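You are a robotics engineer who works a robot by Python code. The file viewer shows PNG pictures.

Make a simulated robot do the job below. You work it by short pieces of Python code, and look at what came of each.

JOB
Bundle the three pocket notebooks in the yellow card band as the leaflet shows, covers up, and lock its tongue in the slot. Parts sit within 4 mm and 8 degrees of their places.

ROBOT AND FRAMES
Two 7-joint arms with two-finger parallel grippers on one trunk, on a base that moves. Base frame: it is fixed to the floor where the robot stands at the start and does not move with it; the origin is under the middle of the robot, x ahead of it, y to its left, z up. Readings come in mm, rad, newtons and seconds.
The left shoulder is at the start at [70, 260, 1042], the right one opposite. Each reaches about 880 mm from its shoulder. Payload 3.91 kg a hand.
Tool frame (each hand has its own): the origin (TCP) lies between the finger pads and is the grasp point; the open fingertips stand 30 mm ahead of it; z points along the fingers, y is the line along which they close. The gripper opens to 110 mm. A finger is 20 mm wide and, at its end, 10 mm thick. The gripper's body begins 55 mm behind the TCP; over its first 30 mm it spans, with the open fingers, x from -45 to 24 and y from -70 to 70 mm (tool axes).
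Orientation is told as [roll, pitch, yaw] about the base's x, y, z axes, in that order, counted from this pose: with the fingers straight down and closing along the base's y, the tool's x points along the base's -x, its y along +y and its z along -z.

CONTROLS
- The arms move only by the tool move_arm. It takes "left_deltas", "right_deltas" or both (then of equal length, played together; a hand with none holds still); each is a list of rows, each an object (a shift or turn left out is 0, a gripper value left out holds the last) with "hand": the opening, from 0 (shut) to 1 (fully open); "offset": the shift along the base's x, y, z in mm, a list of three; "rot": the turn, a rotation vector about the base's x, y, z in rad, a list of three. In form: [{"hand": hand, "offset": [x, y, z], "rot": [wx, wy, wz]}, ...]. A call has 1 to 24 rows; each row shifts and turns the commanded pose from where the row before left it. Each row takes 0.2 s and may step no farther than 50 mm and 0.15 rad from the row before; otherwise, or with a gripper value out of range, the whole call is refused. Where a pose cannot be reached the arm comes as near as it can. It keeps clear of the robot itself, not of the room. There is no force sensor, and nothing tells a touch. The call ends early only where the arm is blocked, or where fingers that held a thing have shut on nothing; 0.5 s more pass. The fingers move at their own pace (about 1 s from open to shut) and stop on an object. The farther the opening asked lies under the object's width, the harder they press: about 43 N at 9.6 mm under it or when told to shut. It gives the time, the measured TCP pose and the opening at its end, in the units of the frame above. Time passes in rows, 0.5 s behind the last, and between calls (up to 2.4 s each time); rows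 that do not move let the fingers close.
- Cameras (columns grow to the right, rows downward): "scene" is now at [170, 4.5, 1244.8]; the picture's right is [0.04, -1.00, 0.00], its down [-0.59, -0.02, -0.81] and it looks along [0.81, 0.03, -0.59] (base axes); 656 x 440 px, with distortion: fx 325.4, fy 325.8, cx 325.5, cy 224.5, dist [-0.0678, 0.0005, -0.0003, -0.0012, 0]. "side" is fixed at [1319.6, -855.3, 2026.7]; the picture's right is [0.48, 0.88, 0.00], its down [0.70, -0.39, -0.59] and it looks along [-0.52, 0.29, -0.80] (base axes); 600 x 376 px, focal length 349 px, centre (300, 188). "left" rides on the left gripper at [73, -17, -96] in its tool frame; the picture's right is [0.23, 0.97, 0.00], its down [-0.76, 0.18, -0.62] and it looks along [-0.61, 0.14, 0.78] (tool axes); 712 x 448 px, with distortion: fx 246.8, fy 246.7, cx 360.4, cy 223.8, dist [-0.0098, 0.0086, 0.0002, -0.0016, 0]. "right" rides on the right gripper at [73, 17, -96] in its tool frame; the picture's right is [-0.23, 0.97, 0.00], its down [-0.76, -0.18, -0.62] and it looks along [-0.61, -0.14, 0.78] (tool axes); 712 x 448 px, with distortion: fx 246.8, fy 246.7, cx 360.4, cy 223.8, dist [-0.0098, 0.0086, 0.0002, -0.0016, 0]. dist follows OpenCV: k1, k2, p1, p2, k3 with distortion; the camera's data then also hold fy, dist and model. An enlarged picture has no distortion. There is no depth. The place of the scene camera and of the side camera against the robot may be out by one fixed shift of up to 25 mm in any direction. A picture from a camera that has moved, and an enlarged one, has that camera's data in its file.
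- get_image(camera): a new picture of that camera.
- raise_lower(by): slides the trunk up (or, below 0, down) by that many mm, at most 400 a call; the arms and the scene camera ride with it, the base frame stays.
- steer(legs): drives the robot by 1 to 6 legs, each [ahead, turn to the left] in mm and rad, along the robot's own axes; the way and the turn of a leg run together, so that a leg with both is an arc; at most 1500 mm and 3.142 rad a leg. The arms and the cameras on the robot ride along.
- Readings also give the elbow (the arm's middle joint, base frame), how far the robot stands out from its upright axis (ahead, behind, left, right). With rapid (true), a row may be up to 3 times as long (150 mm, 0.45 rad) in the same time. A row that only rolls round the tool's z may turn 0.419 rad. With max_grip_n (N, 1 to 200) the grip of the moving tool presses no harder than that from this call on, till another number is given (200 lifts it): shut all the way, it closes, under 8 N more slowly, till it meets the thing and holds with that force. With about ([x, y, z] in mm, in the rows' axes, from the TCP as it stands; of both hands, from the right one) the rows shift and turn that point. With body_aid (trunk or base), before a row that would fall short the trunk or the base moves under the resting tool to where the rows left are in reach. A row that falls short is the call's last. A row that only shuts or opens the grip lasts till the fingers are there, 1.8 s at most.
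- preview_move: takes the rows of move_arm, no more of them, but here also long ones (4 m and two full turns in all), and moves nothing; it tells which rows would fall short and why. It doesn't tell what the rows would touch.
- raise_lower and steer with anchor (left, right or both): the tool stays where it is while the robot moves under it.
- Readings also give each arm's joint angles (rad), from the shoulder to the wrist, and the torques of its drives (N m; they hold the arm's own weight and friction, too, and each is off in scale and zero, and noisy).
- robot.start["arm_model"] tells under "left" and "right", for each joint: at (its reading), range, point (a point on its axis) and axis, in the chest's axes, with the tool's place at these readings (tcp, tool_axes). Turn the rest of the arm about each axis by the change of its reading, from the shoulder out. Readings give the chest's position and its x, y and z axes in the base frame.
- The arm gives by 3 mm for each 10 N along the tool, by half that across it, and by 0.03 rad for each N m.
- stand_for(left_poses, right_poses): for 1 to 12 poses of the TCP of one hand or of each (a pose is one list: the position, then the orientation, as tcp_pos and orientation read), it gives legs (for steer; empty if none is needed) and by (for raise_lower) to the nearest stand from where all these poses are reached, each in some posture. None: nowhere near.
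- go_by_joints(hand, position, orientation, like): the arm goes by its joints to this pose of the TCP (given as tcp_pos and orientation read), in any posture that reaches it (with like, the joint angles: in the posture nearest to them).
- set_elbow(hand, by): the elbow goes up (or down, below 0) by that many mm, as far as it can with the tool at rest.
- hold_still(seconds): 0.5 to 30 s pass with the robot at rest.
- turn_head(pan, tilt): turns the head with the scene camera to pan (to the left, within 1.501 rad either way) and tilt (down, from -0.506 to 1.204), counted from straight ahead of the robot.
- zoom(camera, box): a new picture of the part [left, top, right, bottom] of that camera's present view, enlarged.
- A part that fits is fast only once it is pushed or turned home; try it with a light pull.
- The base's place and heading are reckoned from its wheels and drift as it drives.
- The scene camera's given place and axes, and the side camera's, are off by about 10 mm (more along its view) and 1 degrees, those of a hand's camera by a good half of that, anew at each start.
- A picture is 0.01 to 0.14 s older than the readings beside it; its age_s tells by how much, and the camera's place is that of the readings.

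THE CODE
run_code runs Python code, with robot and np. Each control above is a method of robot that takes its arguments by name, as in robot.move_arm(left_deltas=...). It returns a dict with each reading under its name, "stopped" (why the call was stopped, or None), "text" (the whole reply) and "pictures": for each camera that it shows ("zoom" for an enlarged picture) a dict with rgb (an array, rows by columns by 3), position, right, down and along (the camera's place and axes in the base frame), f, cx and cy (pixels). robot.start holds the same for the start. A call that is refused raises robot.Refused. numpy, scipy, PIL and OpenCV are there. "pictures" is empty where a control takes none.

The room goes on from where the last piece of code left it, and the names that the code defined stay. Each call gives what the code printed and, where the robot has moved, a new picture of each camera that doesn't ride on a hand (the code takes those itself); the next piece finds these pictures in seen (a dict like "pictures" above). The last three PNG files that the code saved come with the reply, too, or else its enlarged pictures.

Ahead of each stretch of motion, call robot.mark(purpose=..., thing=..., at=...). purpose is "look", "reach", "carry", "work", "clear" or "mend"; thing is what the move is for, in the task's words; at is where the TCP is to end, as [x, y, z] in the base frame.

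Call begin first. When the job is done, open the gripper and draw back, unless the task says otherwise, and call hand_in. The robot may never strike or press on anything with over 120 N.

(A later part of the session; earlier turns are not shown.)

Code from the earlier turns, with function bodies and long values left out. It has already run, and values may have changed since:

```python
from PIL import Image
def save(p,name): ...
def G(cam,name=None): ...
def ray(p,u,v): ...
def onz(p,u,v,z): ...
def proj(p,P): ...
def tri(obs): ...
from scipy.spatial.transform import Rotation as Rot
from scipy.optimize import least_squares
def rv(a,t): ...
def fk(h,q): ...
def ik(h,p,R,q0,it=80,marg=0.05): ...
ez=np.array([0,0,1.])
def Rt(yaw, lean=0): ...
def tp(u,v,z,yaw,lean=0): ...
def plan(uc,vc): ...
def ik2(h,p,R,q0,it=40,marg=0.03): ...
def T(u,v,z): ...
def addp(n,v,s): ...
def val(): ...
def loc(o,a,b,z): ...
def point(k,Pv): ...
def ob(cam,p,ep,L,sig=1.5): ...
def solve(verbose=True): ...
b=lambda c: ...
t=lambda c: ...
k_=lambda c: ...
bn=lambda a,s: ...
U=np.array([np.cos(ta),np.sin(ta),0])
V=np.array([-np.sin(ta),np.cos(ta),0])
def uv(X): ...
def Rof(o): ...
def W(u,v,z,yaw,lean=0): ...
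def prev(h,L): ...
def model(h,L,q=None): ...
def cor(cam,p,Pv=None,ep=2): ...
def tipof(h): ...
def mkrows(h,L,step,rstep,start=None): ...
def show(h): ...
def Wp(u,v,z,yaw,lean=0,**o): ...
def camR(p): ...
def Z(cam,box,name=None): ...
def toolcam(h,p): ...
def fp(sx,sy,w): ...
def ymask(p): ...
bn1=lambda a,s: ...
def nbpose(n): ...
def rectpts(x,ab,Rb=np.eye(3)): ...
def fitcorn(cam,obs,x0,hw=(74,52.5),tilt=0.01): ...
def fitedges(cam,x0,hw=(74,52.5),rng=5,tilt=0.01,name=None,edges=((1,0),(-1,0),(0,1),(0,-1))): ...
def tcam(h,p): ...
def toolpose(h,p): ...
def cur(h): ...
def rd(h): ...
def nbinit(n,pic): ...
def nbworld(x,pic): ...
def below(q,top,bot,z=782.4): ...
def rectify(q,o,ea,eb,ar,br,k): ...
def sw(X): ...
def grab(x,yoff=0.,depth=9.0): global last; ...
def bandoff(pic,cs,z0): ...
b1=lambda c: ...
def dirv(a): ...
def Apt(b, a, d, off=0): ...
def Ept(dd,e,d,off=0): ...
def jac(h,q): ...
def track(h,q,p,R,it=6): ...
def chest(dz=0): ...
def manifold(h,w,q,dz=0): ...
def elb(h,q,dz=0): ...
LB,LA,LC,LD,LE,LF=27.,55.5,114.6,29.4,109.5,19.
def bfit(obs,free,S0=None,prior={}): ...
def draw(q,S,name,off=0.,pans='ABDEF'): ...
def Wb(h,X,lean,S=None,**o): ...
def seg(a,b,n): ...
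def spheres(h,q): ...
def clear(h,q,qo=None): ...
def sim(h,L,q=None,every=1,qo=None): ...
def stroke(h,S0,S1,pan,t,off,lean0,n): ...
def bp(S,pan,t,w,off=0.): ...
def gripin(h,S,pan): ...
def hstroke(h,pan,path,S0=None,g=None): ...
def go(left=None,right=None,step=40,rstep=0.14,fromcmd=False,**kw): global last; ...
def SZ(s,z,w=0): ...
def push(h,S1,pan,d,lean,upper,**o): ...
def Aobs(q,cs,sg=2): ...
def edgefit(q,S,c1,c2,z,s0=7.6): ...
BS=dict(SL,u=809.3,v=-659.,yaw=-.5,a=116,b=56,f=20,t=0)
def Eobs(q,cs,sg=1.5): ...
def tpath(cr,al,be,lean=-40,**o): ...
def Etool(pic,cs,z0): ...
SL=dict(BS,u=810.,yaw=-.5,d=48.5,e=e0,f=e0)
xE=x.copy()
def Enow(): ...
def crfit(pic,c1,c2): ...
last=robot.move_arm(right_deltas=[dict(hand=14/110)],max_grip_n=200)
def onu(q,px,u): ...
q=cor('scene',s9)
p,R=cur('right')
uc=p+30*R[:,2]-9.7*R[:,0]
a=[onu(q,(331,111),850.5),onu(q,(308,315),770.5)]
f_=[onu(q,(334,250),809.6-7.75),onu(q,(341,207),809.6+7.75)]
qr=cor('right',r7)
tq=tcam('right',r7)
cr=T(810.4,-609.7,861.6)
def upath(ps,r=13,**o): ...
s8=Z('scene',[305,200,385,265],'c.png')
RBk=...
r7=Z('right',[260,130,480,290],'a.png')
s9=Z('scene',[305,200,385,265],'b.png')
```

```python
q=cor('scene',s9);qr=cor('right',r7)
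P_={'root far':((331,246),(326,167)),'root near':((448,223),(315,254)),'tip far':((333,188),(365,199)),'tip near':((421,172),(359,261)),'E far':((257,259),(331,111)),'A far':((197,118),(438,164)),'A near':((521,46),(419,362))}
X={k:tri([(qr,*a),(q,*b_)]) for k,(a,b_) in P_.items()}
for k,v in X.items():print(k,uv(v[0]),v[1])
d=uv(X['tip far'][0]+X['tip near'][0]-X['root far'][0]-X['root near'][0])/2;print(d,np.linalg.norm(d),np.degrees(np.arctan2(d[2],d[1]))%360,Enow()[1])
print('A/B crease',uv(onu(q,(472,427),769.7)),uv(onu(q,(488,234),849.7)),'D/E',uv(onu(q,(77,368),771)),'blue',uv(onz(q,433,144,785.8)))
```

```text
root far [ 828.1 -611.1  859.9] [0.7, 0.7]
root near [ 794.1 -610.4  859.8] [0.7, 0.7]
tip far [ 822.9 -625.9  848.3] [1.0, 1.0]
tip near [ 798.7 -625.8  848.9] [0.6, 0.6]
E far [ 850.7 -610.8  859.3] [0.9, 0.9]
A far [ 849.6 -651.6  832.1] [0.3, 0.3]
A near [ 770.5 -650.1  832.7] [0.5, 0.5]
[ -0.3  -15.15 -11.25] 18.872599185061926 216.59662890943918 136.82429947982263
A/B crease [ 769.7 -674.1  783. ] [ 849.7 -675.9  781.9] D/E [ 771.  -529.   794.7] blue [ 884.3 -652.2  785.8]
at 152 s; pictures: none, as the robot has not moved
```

```python
BS=dict(BS,u=810.0,v=-660.2,yaw=-.6,b=56,a=116,d=57,e=136.8,f=216.6,t=0)
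SL=dict(BS,v=-661.3);gE=gripin('left',SL,'E');print(np.round(gE,1))
RA=[Wb('right',SZ(-28,66),-36,n=2),Wb('right',SZ(-34,28),-35,n=2),Wb('right',SZ(-28,14),-35,n=1),push('right',dict(b=54),'B',22.5,-35,1,n=1)]
RB=[push('right',dict(b=b_),'B',22.5,-35,1,n=1) for b_ in (62,70,77,83,87,89)]
Li,S4=hstroke('left','E',[({},8),(dict(d=72,e=148),3),(dict(d=80,e=159),3),(dict(d=81,e=165),3)],BS,(gE[0],0,gE[2],gE[3]));Li[:8]=[(*cur('left'),dict(n=8))]
qr_=sim('right',RA+RB,every=5);sim('left',Li,every=5,qo=qr_)
robot.mark(purpose='work',thing='tongue into the slot',at=Li[-1][0].tolist())
go(left=Li,right=RA+RB)
r8=Z('right',[290,160,450,280],'a.png');s9=Z('scene',[305,205,385,275],'b.png');l24=Z('left',[240,25,520,295],'c.png')
```

```text
[44.2  0.7  4.8 43.5]
0 e 0 mg 0.81 [ 1.01  0.4  -1.74  1.25 -0.6   0.12  0.71] [  666. -1002.  1195.] {'leaf': 142, 'jar': 127, 'table': 108, 'arm': 178}
5 e 0 mg 0.69 [ 0.95  0.29 -1.78  1.03 -0.55  0.18  0.64] [ 662. -962. 1168.] {'leaf': 138, 'jar': 137, 'table': 59, 'arm': 165}
9 e 0 mg 0.68 [ 0.95  0.28 -1.78  1.03 -0.56  0.17  0.65] [ 663. -958. 1168.] {'leaf': 135, 'jar': 145, 'table': 61, 'arm': 158}
0 e 0 mg 0.79 [ 0.96  0.42 -1.78  1.19 -0.43  0.24  0.7 ] [ 678. -234. 1179.] {'leaf': 92, 'jar': 455, 'table': 73, 'arm': 156}
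5 e 0 mg 0.67 [ 1.06  0.27 -1.85  1.21 -0.66 -0.05  0.87] [ 708. -289. 1200.] {'leaf': 116, 'jar': 401, 'table': 111, 'arm': 102}
9 e 0 mg 0.56 [ 1.09  0.16 -1.89  1.14 -0.79 -0.13  0.96] [ 718. -332. 1207.] {'leaf': 120, 'jar': 375, 'table': 114, 'arm': 76}
left tip [ 809.5 -582.1  796. ] zaxis [ 0.001 -0.262 -0.965] yaxis [ 1.    -0.006  0.003] w 79.0 elbow [ 715. -329. 1201.] q [ 1.08  0.17 -1.87  1.14 -0.8  -0.14  0.95] tq [30.25, -1.16, 5.58, 1.73, 0.33, 0.05, 0.18] chest 1390.6
   aim [ 810.8 -584.9  796.9]
right tip [ 808.8 -669.   778.8] zaxis [ 0.007  0.571 -0.821] yaxis [-1.     0.007 -0.003] w 50.5 elbow [ 665. -959. 1171.] q [ 0.96  0.28 -1.8   1.03 -0.54  0.17  0.66] tq [19.35, -1.06, 6.24, 1.82, 0.8, 0.43, 0.23] chest 1390.6
   aim [ 809.9 -669.4  777.9]
at 156 s; pictures: scene, side, a.png, b.png, c.png
```

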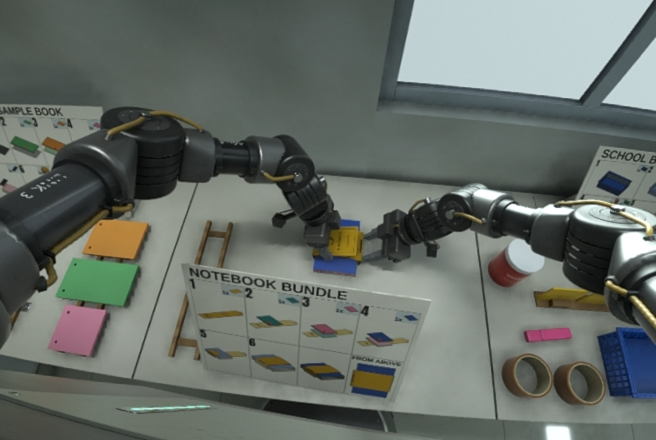

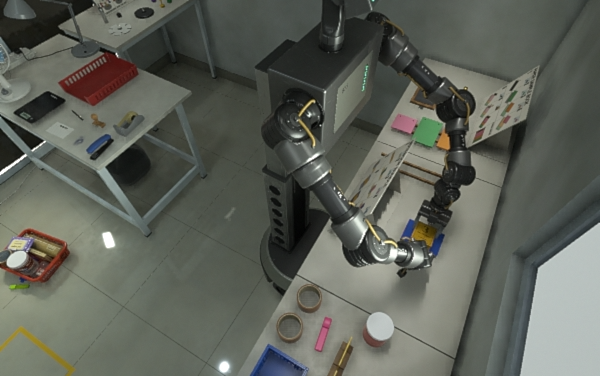

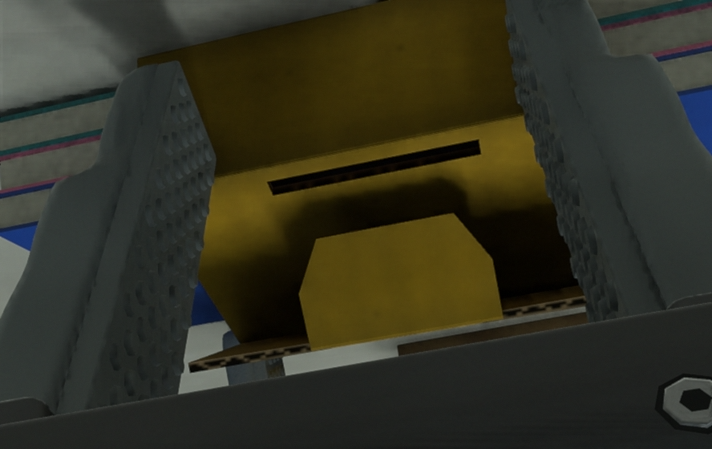

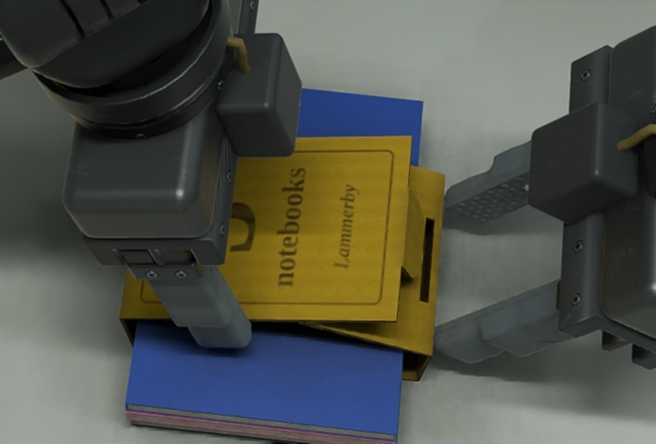

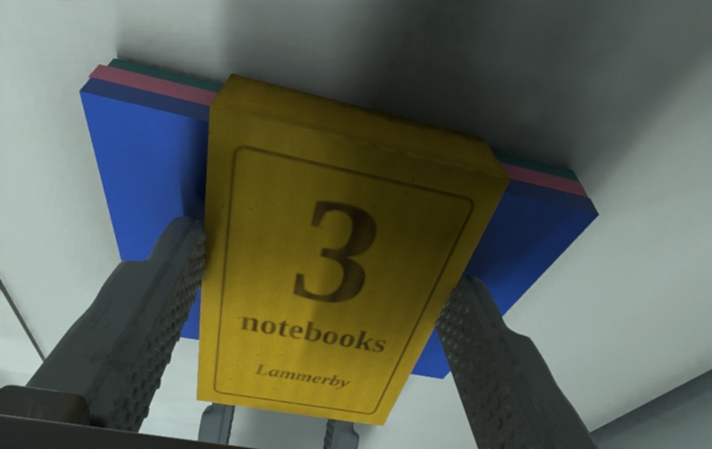

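```python
SLOT=[('A',3,18.5,-.75),('A',3,-18.5,-.75),('A',7,18.5,-.75),('A',7,-18.5,-.75)]
TONG=[('F',LF,12.3,-.75),('F',LF,-12.3,-.75),('F',10.5,17,-.75),('F',10.5,-17,-.75),('F',-.5,17,-.75),('F',-.5,-17,-.75)]
zz=lambda K,cs:[(k,c) for k,c in zip(K,cs) if c]
oR=(cor('right',r8),zz(SLOT,[(267,183),(479,140),(273,195),(481,154)])+zz(TONG,[(316,239),(454,213),(299,294),(493,259),(310,350),(502,318)])+[(('E',LE,40,0),(190,367))],2.5)
oS=(cor('scene',s9),zz(SLOT,[(434,219),(428,302),(425,217),(419,301)])+[(('E',LE,40,-.75),(412,136)),(('E',LE,-40,-.75),(396,321)),(('A',-.5,40,-.75),(444,174)),(('A',-.5,-40,-.75),(432,355)),(('B',0,-40,-.75),(420,380)),(('C',7.4,74,24.8),(423,101)),(('C',112.4,-74,24.8),(125,404)),(('E',0,-40,-.75),(120,317)),(TONG[1],(415,278))],1.5)
S=bfit([oR,oS],['u','v','yaw','b','a','d','e','f'],dict(S4,b=85,a=155,f=245))
def rep(S): print('tip',uv(bp(S,'F',LF,0)),'slot',uv(bp(S,'A',5,0)),'EF',uv(bp(S,'F',0,0)),'AB',uv(bp(S,'A',0,0)),'DE',uv(bp(S,'E',0,0)))
rep(S);draw(oR[0],S,'a.png',-.75);draw(oS[0],S,'b.png',-.75)
S_=bfit([oR],['u','b','a','d','e','f'],S);rep(S_)
for n,a,b_ in [('slot near outer',(479,140),(428,302)),('slot near inner',(481,154),(419,301)),('slot far outer',(267,183),(434,219)),('tip near',(454,213),(415,278)),('E far',(190,367),(412,136))]:
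    X=tri([(oR[0],*a),(oS[0],*b_)]);print(n,uv(X[0]),X[1])
print(uv(Enow()[0]),Enow()[1])
```

```text
{'u': (809.3, 0.1), 'v': (-658.2, 0.3), 'yaw': (-0.4, 0.2), 'b': (84.1, 0.9), 'a': (162.2, 2.8), 'd': (80.6, 0.9), 'e': (165.9, 0.1), 'f': (250.6, 2.0)} maxres 1.9
tip [ 809.3 -651.4  798.8] slot [ 809.3 -656.2  789.4] EF [ 809.4 -645.   816.7] AB [ 809.2 -661.   787.9] DE [ 810.2 -538.8  790. ]
{'u': (809.0, 0.2), 'b': (85.9, 1.9), 'a': (169.5, 5.4), 'd': (76.4, 2.2), 'e': (166.1, 0.1), 'f': (242.9, 4.7)} maxres 0.9
tip [ 809.  -651.7  799. ] slot [ 809.  -655.2  788.8] EF [ 809.1 -643.   815.9] AB [ 809.  -660.1  787.9] DE [ 809.9 -536.7  789.6]
slot near outer [ 791.1 -658.6  789.9] [0.6, 0.6]
slot near inner [ 790.9 -654.9  790.9] [0.3, 0.3]
slot far outer [ 827.6 -658.6  789.8] [0.7, 0.7]
tip near [ 797.  -652.1  799.2] [0.1, 0.1]
E far [ 849.4 -645.4  816.6] [1.1, 1.1]
[ 809.3 -645.8  817.1] 165.13549361098438
at 156 s; pictures: a.png, b.png
```

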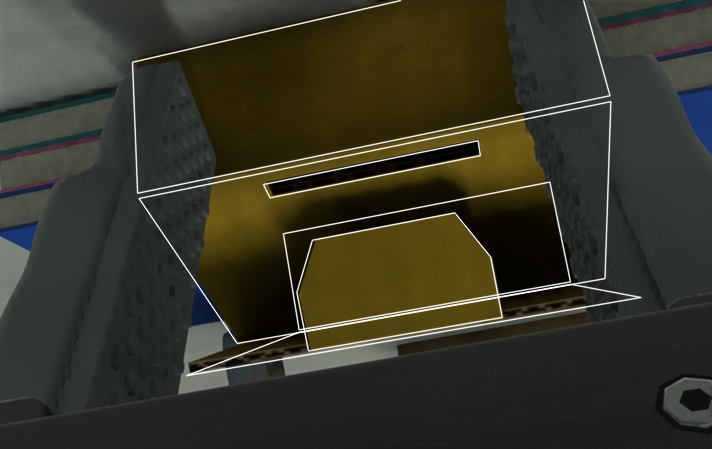

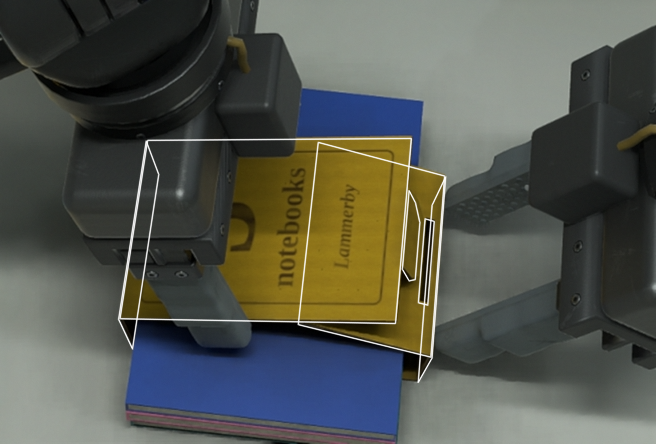

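```python
def mvE(dv,de,n=2,dvr=0,dz=0,du=0):
    # turn the long flap by de (deg) about its wall crease, shift it by dv; shift right hand by dvr
    global last
    p,R=cur('left');Rb=R@Rot.from_rotvec(xE[3:]).as_matrix();DE=p+R@xE[:3]+Rb@[54.9,0,.75];ax=rv(ez,np.radians(-.5))@U
    kw=dict(left_deltas=[dict(offset=(T(du,dv,dz)/n).tolist(),rot=(ax*np.radians(de)/n).tolist())]*n)
    rows=[];pp=p
    for i in range(1,n+1):
        pi=DE+rv(ax,np.radians(de)*i/n)@(p-DE)+T(du,dv,dz)*i/n;rows.append(dict(offset=(pi-pp).tolist(),rot=(ax*np.radians(de)/n).tolist()));pp=pi
    kw=dict(left_deltas=rows)
    if dvr: kw['right_deltas']=[dict(offset=(V*dvr/n).tolist())]*n
    last=robot.move_arm(**kw);print(last['stopped'],[l for l in last['text'].split('\n') if 'out of reach' in l]);show('left');show('right');c,e=Enow();print('EF',uv(c),round(e,1))
mvE(-1.8,4.0,3,2.2)
r8=Z('right',[290,160,450,280],'a.png');s9=Z('scene',[320,215,385,270],'b.png')
```

```text
None []
left tip [ 810.3 -584.9  793.3] zaxis [ 0.004 -0.192 -0.981] yaxis [ 1.    -0.004  0.005] w 79.0 elbow [ 718. -350. 1210.] q [ 1.1   0.11 -1.92  1.1  -0.84 -0.15  1.  ] tq [30.51, -1.49, 5.29, 0.7, 0.43, 0.1, 0.13] chest 1390.1
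right tip [ 809.2 -668.3  778.5] zaxis [ 0.009  0.572 -0.82 ] yaxis [-1.     0.008 -0.005] w 50.5 elbow [ 666. -957. 1169.] q [ 0.96  0.28 -1.79  1.03 -0.54  0.17  0.66] tq [20.27, -1.29, 6.59, 1.95, 0.72, 0.26, 0.11] chest 1390.1
EF [ 810.2 -650.   809.9] 169.2
at 157 s; pictures: scene, side, a.png, b.png
```

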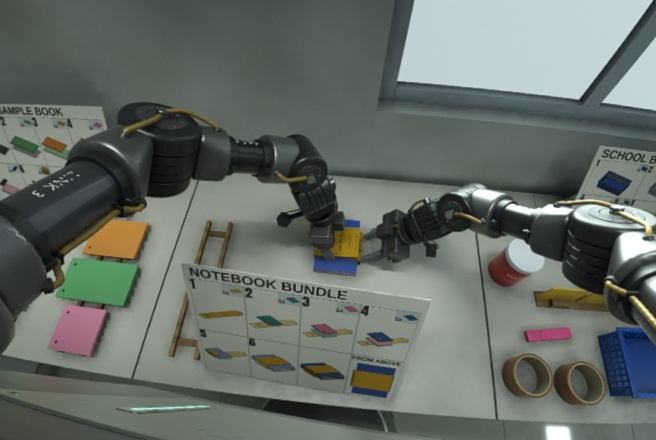

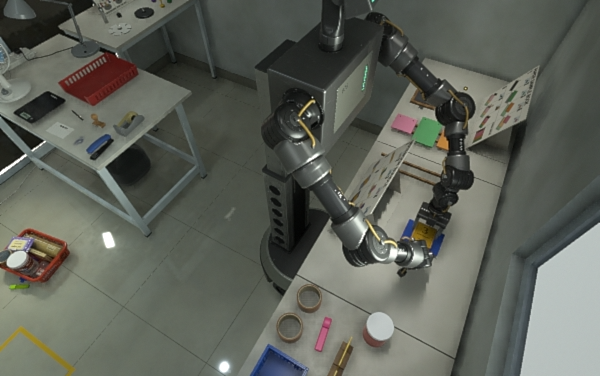

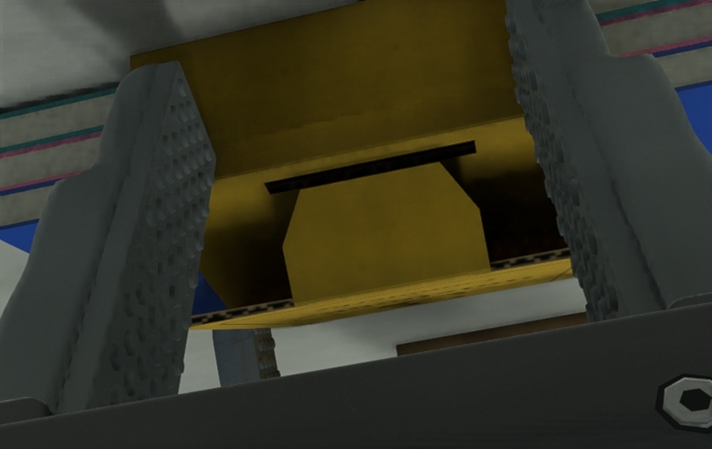

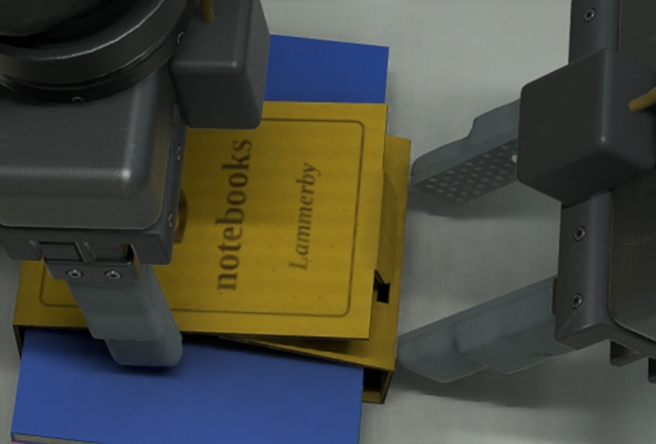

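```python
im=np.mean([Z('scene',[320,215,385,270])['rgb'] for _ in range(4)],0)
Image.fromarray(np.clip(im*1.5,0,255).astype(np.uint8)).crop((350,160,430,320)).resize((480,960),Image.BICUBIC).save('a.png')
oR=(cor('right',r8),zz(SLOT,[(263,184),(474,140),(269,195),(476,153)])+zz(TONG,[(300,189),(440,162),(282,247),(480,210),(294,307),(491,271)]),2.5)
S=bfit([oR],['u','b','a','d','e','f'],dict(S,e=169.7,f=250,a=166),prior=dict(f=1.5,a=2));rep(S)
tq=tcam('right',r8)
def dep(c1,c2,w): 
    s=least_squares(lambda x:(proj(oR[0],[T(x[0]+w/2,x[1]-.004*w,x[2]),T(x[0]-w/2,x[1]+.004*w,x[2])])-[c1,c2]).ravel(),[810,-655,790]);return s.x.round(1)
print('slot outer',dep((263,184),(474,140),36.5),'inner',dep((269,195),(476,153),36.5),'tip',dep((300,189),(440,162),24.4),'shoulder',dep((282,247),(480,210),34))
```

```text
{'u': (809.9, 0.2), 'b': (84.5, 1.1), 'a': (166.8, 1.9), 'd': (86.6, 2.7), 'e': (170.1, 0.2), 'f': (250.0, 1.5)} maxres 1.1
tip [ 809.9 -656.2  791.3] slot [ 809.9 -656.   789. ] EF [ 810.  -649.7  809.1] AB [ 809.9 -660.8  787.9] DE [ 810.8 -541.9  790.3]
slot outer [ 809.9 -657.5  789. ] inner [ 809.9 -653.8  789.9] tip [ 810.1 -655.3  790.7] shoulder [ 809.9 -654.6  800.1]
at 157 s; pictures: a.png
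```

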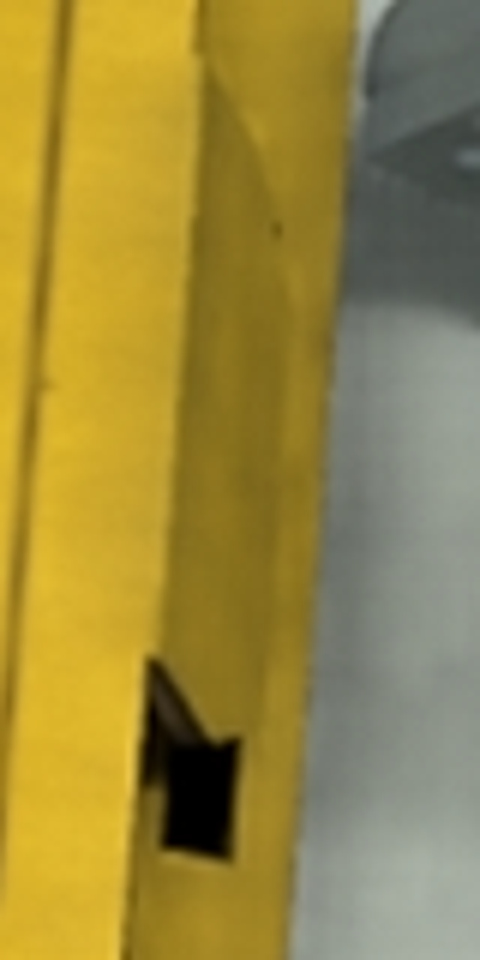

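```python
mvE(2.4,0.3,2)
def slotview(name='b.png'):
    im=np.mean([Z('scene',[320,215,385,270])['rgb'] for _ in range(3)],0)
    a=Image.fromarray(np.clip(im*1.5,0,255).astype(np.uint8));o=Image.new('RGB',(1056,800));o.paste(a.crop((350,160,430,320)).resize((400,800),Image.BICUBIC),(0,0));o.paste(a,(400,0));o.save(name)
r8=Z('right',[290,160,450,280],'a.png');slotview()
```

```text
None []
left tip [ 810.9 -583.8  795.3] zaxis [-0.002 -0.192 -0.981] yaxis [ 1.    -0.005 -0.001] w 79.0 elbow [ 718. -350. 1210.] q [ 1.1   0.11 -1.92  1.1  -0.85 -0.14  1.  ] tq [28.71, -0.89, 5.15, 1.12, 0.44, 0.39, -0.01] chest 1390.1
right tip [ 809.3 -668.1  778.8] zaxis [ 0.009  0.572 -0.82 ] yaxis [-1.     0.009 -0.005] w 50.5 elbow [ 666. -957. 1169.] q [ 0.96  0.28 -1.79  1.03 -0.54  0.17  0.66] tq [19.36, -0.03, 6.49, 1.97, 0.7, 0.28, 0.26] chest 1390.1
EF [ 810.8 -648.9  811.9] 169.2
at 158 s; pictures: scene, side, a.png, b.png
```

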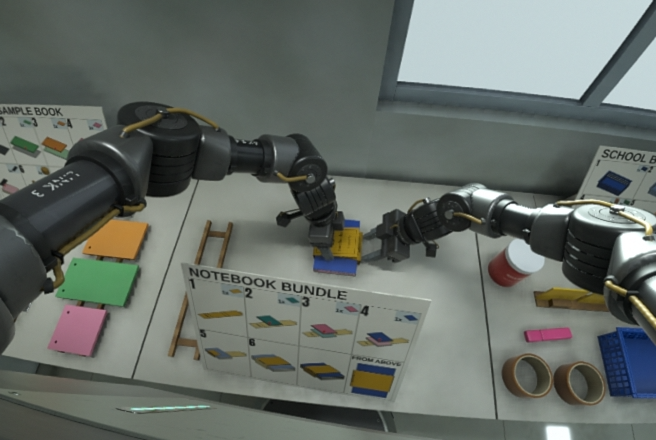

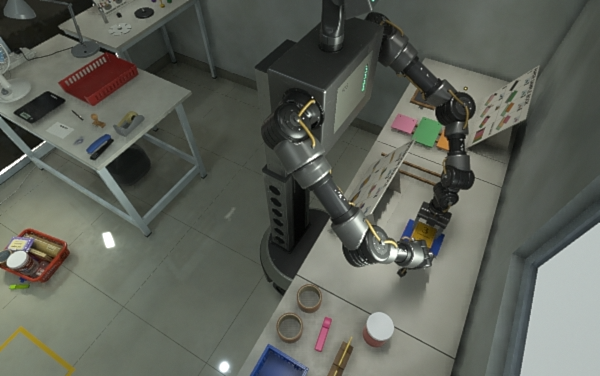

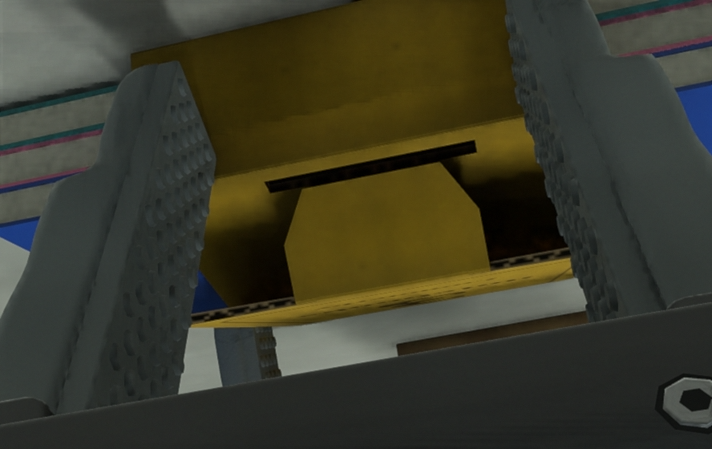

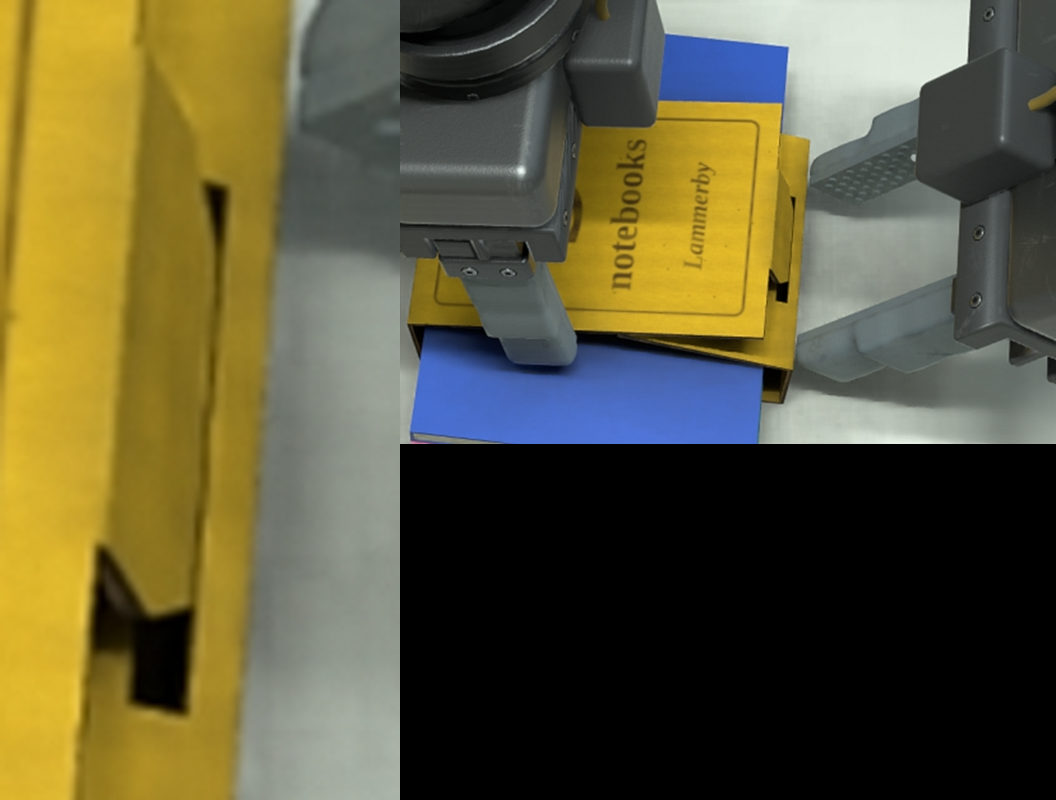

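```python
mvE(0.5,2.8,3)
r8=Z('right',[290,160,450,280],'a.png');slotview()
```

```text
None []
left tip [ 811.  -581.9  791.2] zaxis [-0.004 -0.141 -0.99 ] yaxis [ 1.    -0.004 -0.004] w 79.0 elbow [ 718. -365. 1212.] q [ 1.11  0.07 -1.92  1.06 -0.89 -0.15  1.01] tq [30.49, -1.0, 5.0, 1.48, 0.24, 0.17, 0.11] chest 1391.1
right tip [ 809.4 -668.3  778.7] zaxis [ 0.009  0.572 -0.82 ] yaxis [-1.     0.009 -0.004] w 50.5 elbow [ 666. -957. 1169.] q [ 0.96  0.28 -1.79  1.04 -0.54  0.17  0.66] tq [19.48, -1.17, 6.19, 1.49, 0.75, 0.34, 0.23] chest 1391.1
EF [ 811.  -647.7  804.3] 172.2
at 159 s; pictures: scene, side, a.png, b.png
```

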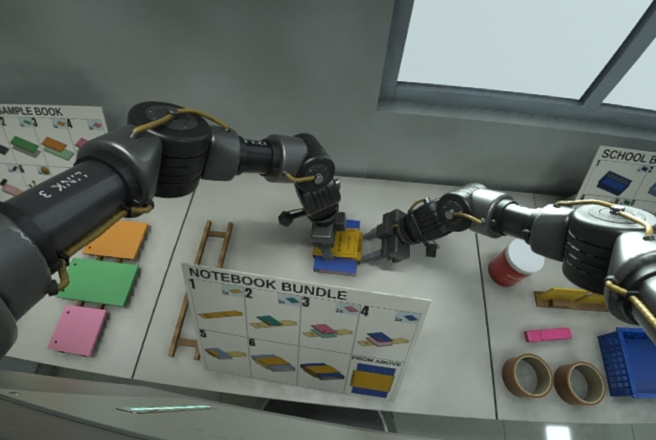

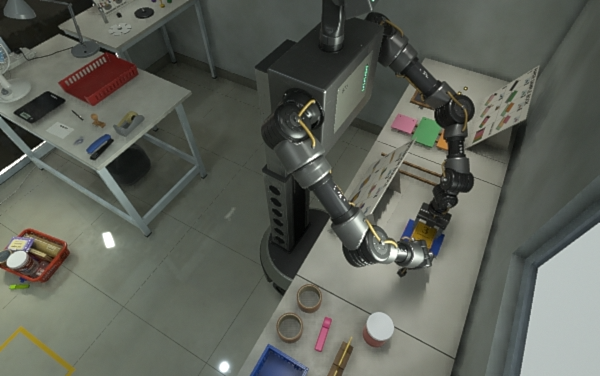

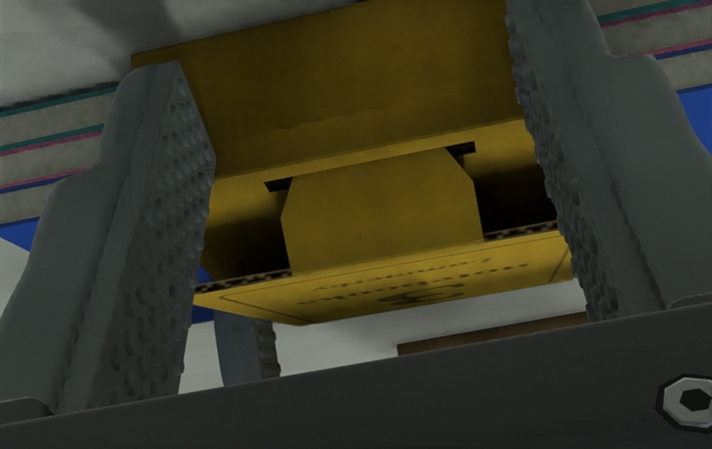

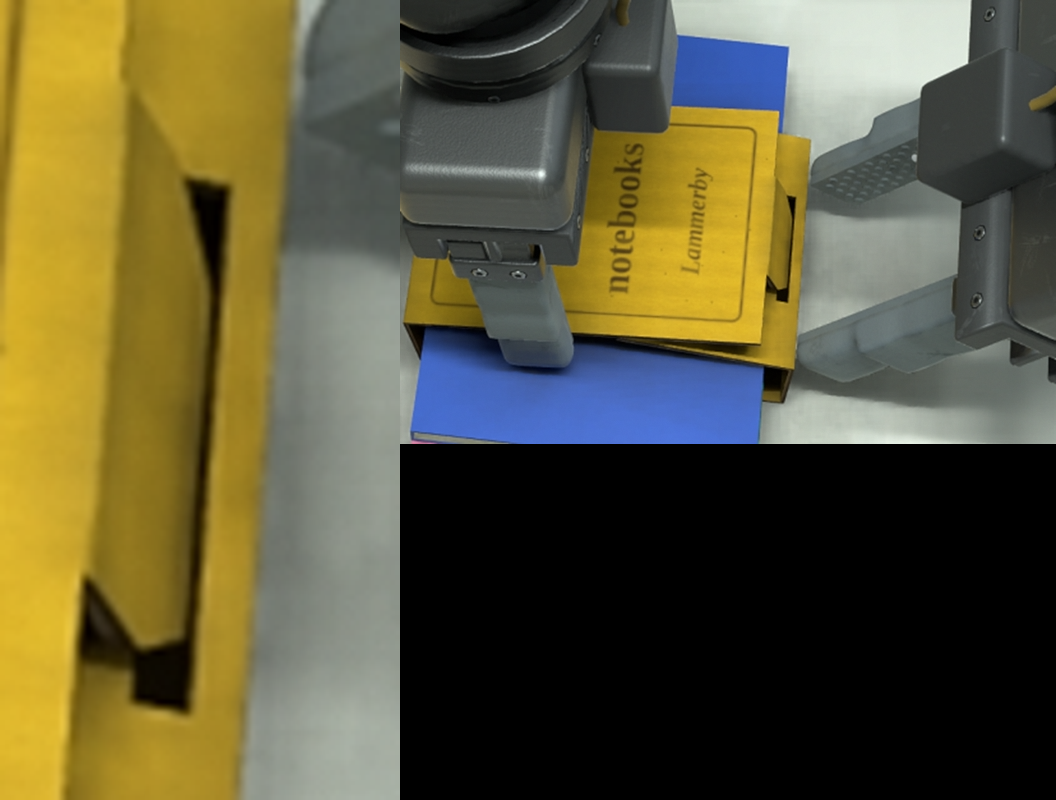

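```python
mvE(-2.8,4.2,3,1.3,dz=.5)
r8=Z('right',[290,160,450,280],'a.png');slotview();l24=Z('left',[240,25,520,295],'c.png')
```

```text
None []
left tip [ 811.  -585.4  788.2] zaxis [-0.002 -0.069 -0.998] yaxis [ 1.    -0.003 -0.002] w 79.0 elbow [ 716. -390. 1213.] q [ 1.11  0.   -1.95  0.98 -0.95 -0.15  1.03] tq [30.49, -2.25, 5.36, 1.44, 0.2, 0.28, 0.1] chest 1391.1
right tip [ 808.6 -666.1  779.1] zaxis [ 0.009  0.571 -0.821] yaxis [-1.     0.008 -0.006] w 50.5 elbow [ 665. -954. 1170.] q [ 0.96  0.28 -1.79  1.03 -0.55  0.16  0.66] tq [19.71, -0.84, 6.58, 1.82, 0.78, 0.41, 0.17] chest 1391.1
EF [ 811.  -652.1  796.5] 176.4
at 160 s; pictures: scene, side, a.png, b.png, c.png
```

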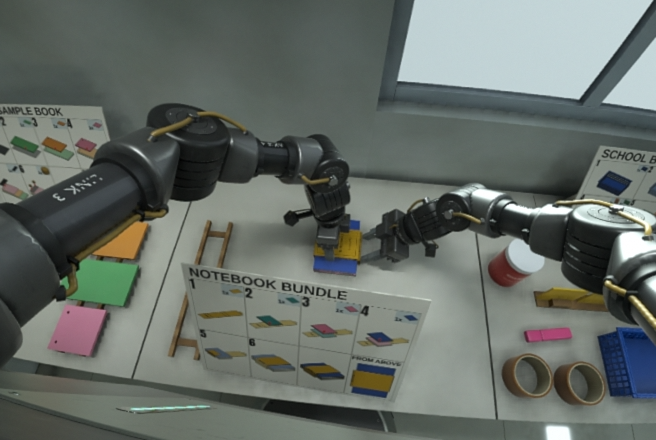

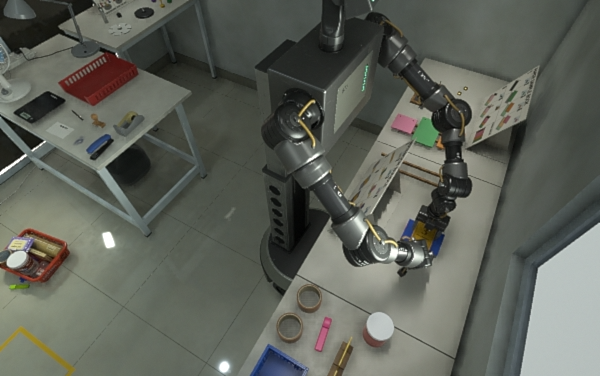

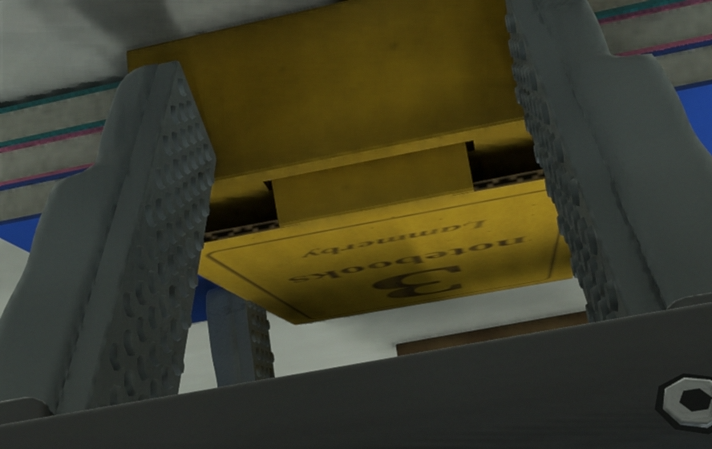

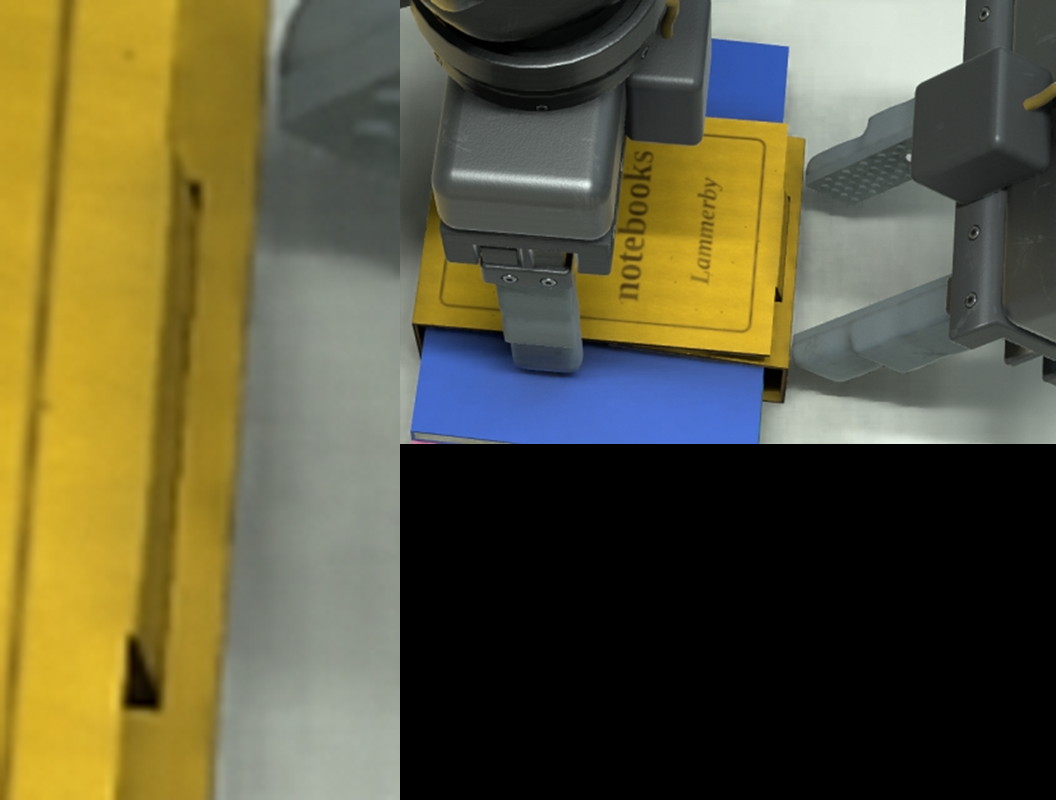

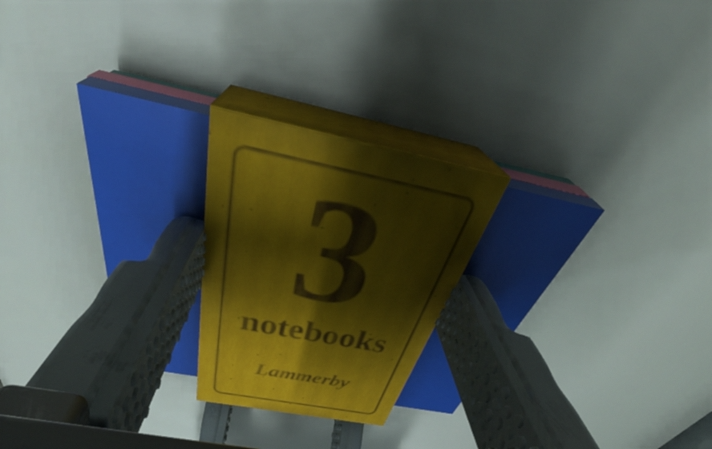

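```python
mvE(-1.6,4.1,3,0,dz=.8)
r8=Z('right',[290,160,450,280],'a.png');slotview();l24=Z('left',[240,25,520,295],'c.png')
```

```text
None []
left tip [ 811.4 -586.2  787. ] zaxis [ 0.004 -0.004 -1.   ] yaxis [ 1.    -0.005  0.004] w 79.0 elbow [ 715. -416. 1210.] q [ 1.1  -0.06 -1.97  0.9  -1.   -0.16  1.04] tq [29.7, -3.38, 4.35, 0.49, 0.24, 0.24, 0.11] chest 1391.1
right tip [ 808.5 -666.3  779.1] zaxis [ 0.009  0.571 -0.821] yaxis [-1.     0.008 -0.006] w 50.5 elbow [ 665. -954. 1170.] q [ 0.96  0.28 -1.79  1.03 -0.55  0.16  0.66] tq [19.52, -0.82, 6.85, 1.74, 0.83, 0.44, 0.12] chest 1391.1
EF [ 811.3 -653.3  791. ] 180.1
at 161 s; pictures: scene, side, a.png, b.png, c.png
```

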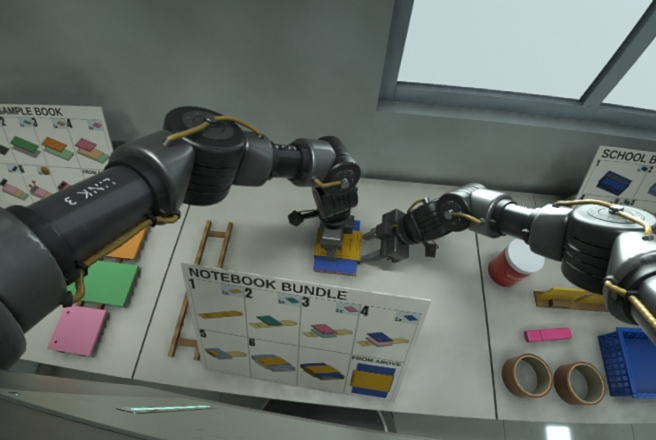

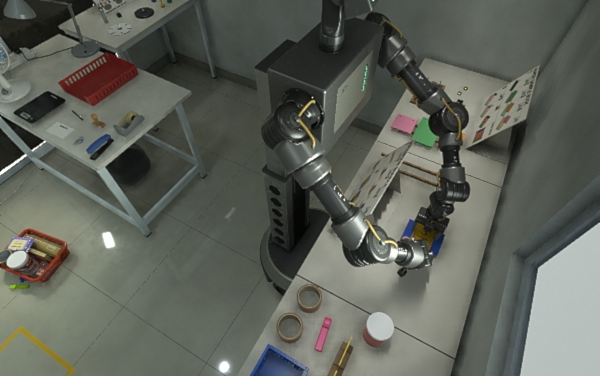

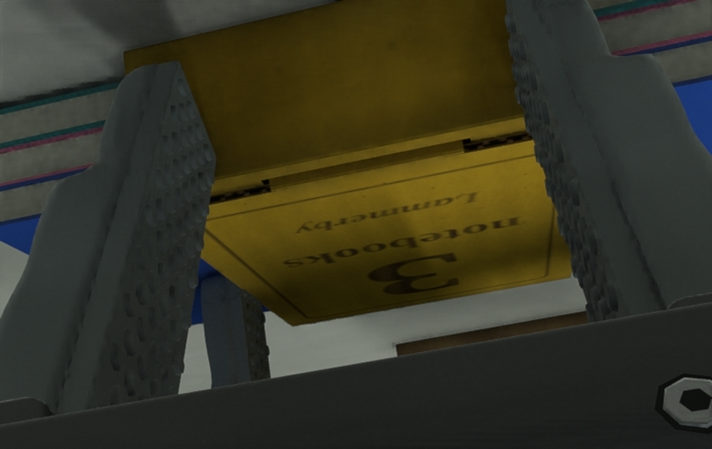

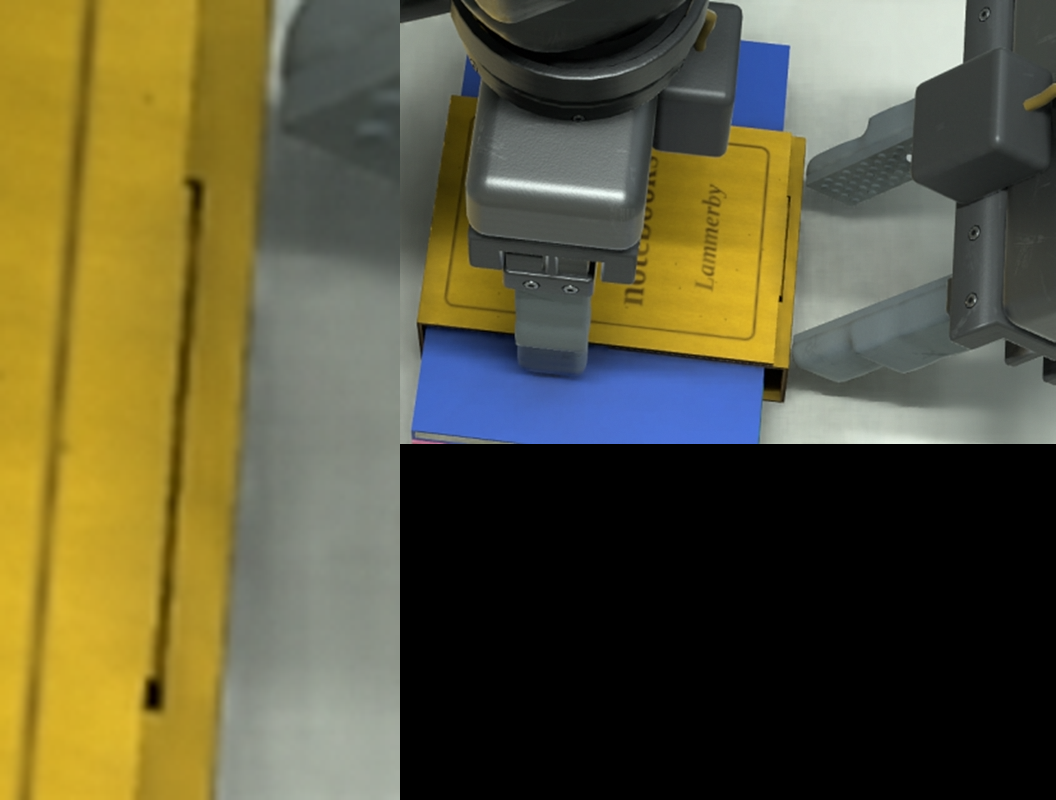

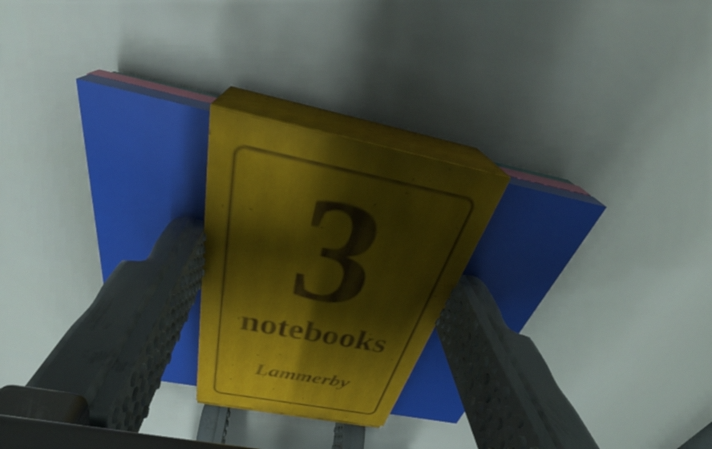

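```python
BS.update(u=810.,v=-658.4,yaw=-.4,b=90,a=180,d=90,e=180,f=268)
RP=[Wb('right',SZ(-13,21),-36,n=1),Wb('right',SZ(-11,36),-41,n=1),Wb('right',SZ(0,44),-45,n=1),Wb('right',SZ(16,43),-45,n=2),Wb('right',SZ(16,39),-45,n=1),Wb('right',SZ(16,35.3),-45,n=3)]
sim('right',RP,every=3)
robot.mark(purpose='work',thing='press the tongue home',at=RP[-1][0].tolist())
go(right=RP);show('left')
r8=Z('right',[250,80,490,270],'a.png');slotview()
```

```text
0 e 0 mg 0.69 [ 0.95  0.29 -1.79  1.03 -0.54  0.19  0.66] [ 663. -961. 1171.] {'leaf': 138, 'jar': 141, 'table': 63, 'arm': 44}
3 e 0 mg 0.7 [ 0.93  0.3  -1.74  1.04 -0.47  0.29  0.64] [ 656. -964. 1164.] {'leaf': 134, 'jar': 151, 'table': 61, 'arm': 34}
5 e 0 mg 0.69 [ 0.92  0.29 -1.74  1.01 -0.47  0.31  0.63] [ 655. -958. 1160.] {'leaf': 132, 'jar': 147, 'table': 53, 'arm': 33}
right tip [ 812.4 -641.2  798.9] zaxis [ 0.005  0.707 -0.707] yaxis [-1.     0.008  0.001] w 50.5 elbow [ 656. -960. 1156.] q [ 0.92  0.29 -1.73  1.   -0.48  0.31  0.62] tq [17.26, -0.09, 5.4, 1.63, 0.28, 0.23, 0.18] chest 1391.2
   aim [ 810.1 -642.4  796.3]
left tip [ 811.  -587.7  786. ] zaxis [ 0.005 -0.007 -1.   ] yaxis [ 1.    -0.005  0.005] w 79.0 elbow [ 712. -414. 1209.] q [ 1.1  -0.06 -1.97  0.9  -1.   -0.16  1.04] tq [29.9, -1.93, 4.76, 1.35, -0.19, 0.1, 0.13] chest 1391.2
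at 163 s; pictures: scene, side, a.png, b.png
```

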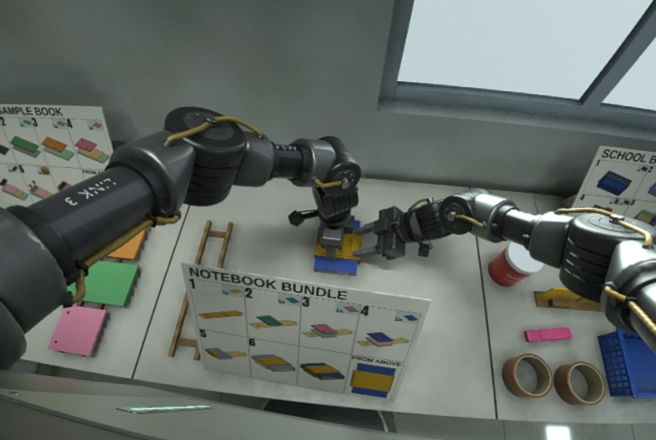

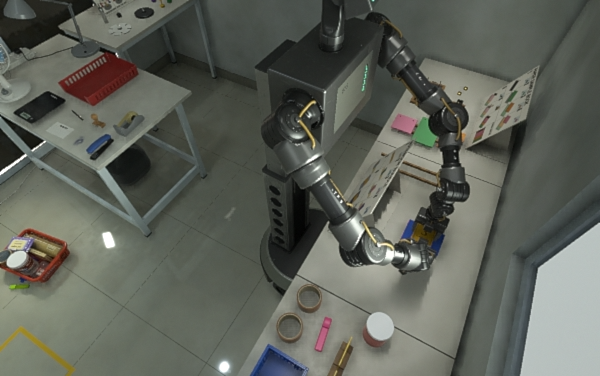

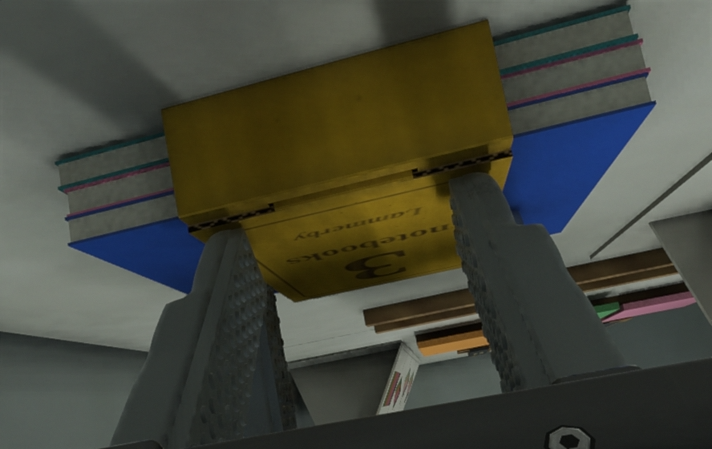

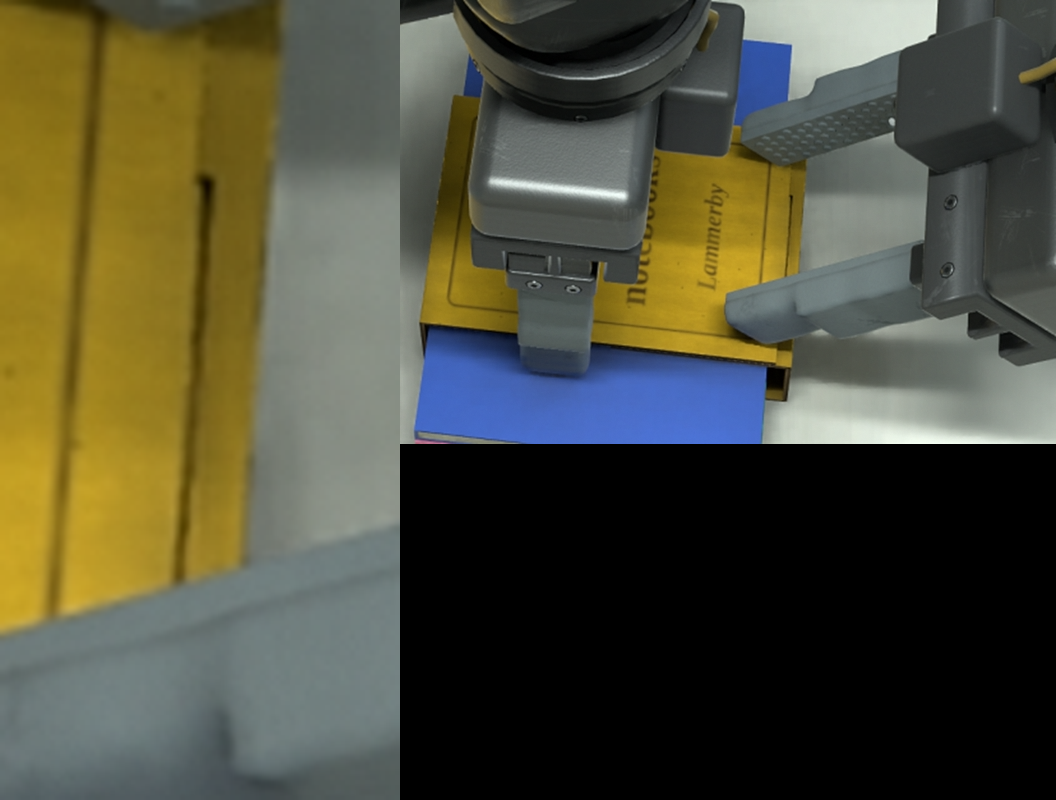

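```python
robot.mark(purpose='clear',thing='yellow card band',at=Wb('right',SZ(16,45),-45)[0].tolist())
last=robot.move_arm(left_deltas=[dict(hand=96/110)])
last=robot.move_arm(left_deltas=[dict(offset=[0,0,z]) for z in (3,7,10)],right_deltas=[dict(offset=[0,0,z]) for z in (2.5,3,4)]);show('right');show('left')
r8=Z('right',[250,80,490,270],'a.png');slotview();l24=Z('left',[240,25,520,295],'c.png')
```

```text
right tip [ 810.3 -641.   805.5] zaxis [ 0.004  0.705 -0.709] yaxis [-1.     0.009  0.003] w 50.5 elbow [ 658. -965. 1163.] q [ 0.92  0.3  -1.72  1.05 -0.49  0.28  0.63] tq [19.47, -0.56, 6.6, 1.32, 0.79, 0.41, 0.15] chest 1391.1
left tip [ 810.8 -585.2  808.3] zaxis [-0.003  0.    -1.   ] yaxis [ 1.    -0.003 -0.003] w 96.0 elbow [ 719. -405. 1223.] q [ 1.14 -0.04 -1.94  0.98 -1.05 -0.18  1.08] tq [30.55, -2.74, 5.35, 0.62, -0.16, 0.05, -0.06] chest 1391.1
at 164 s; pictures: scene, side, a.png, b.png, c.png
```

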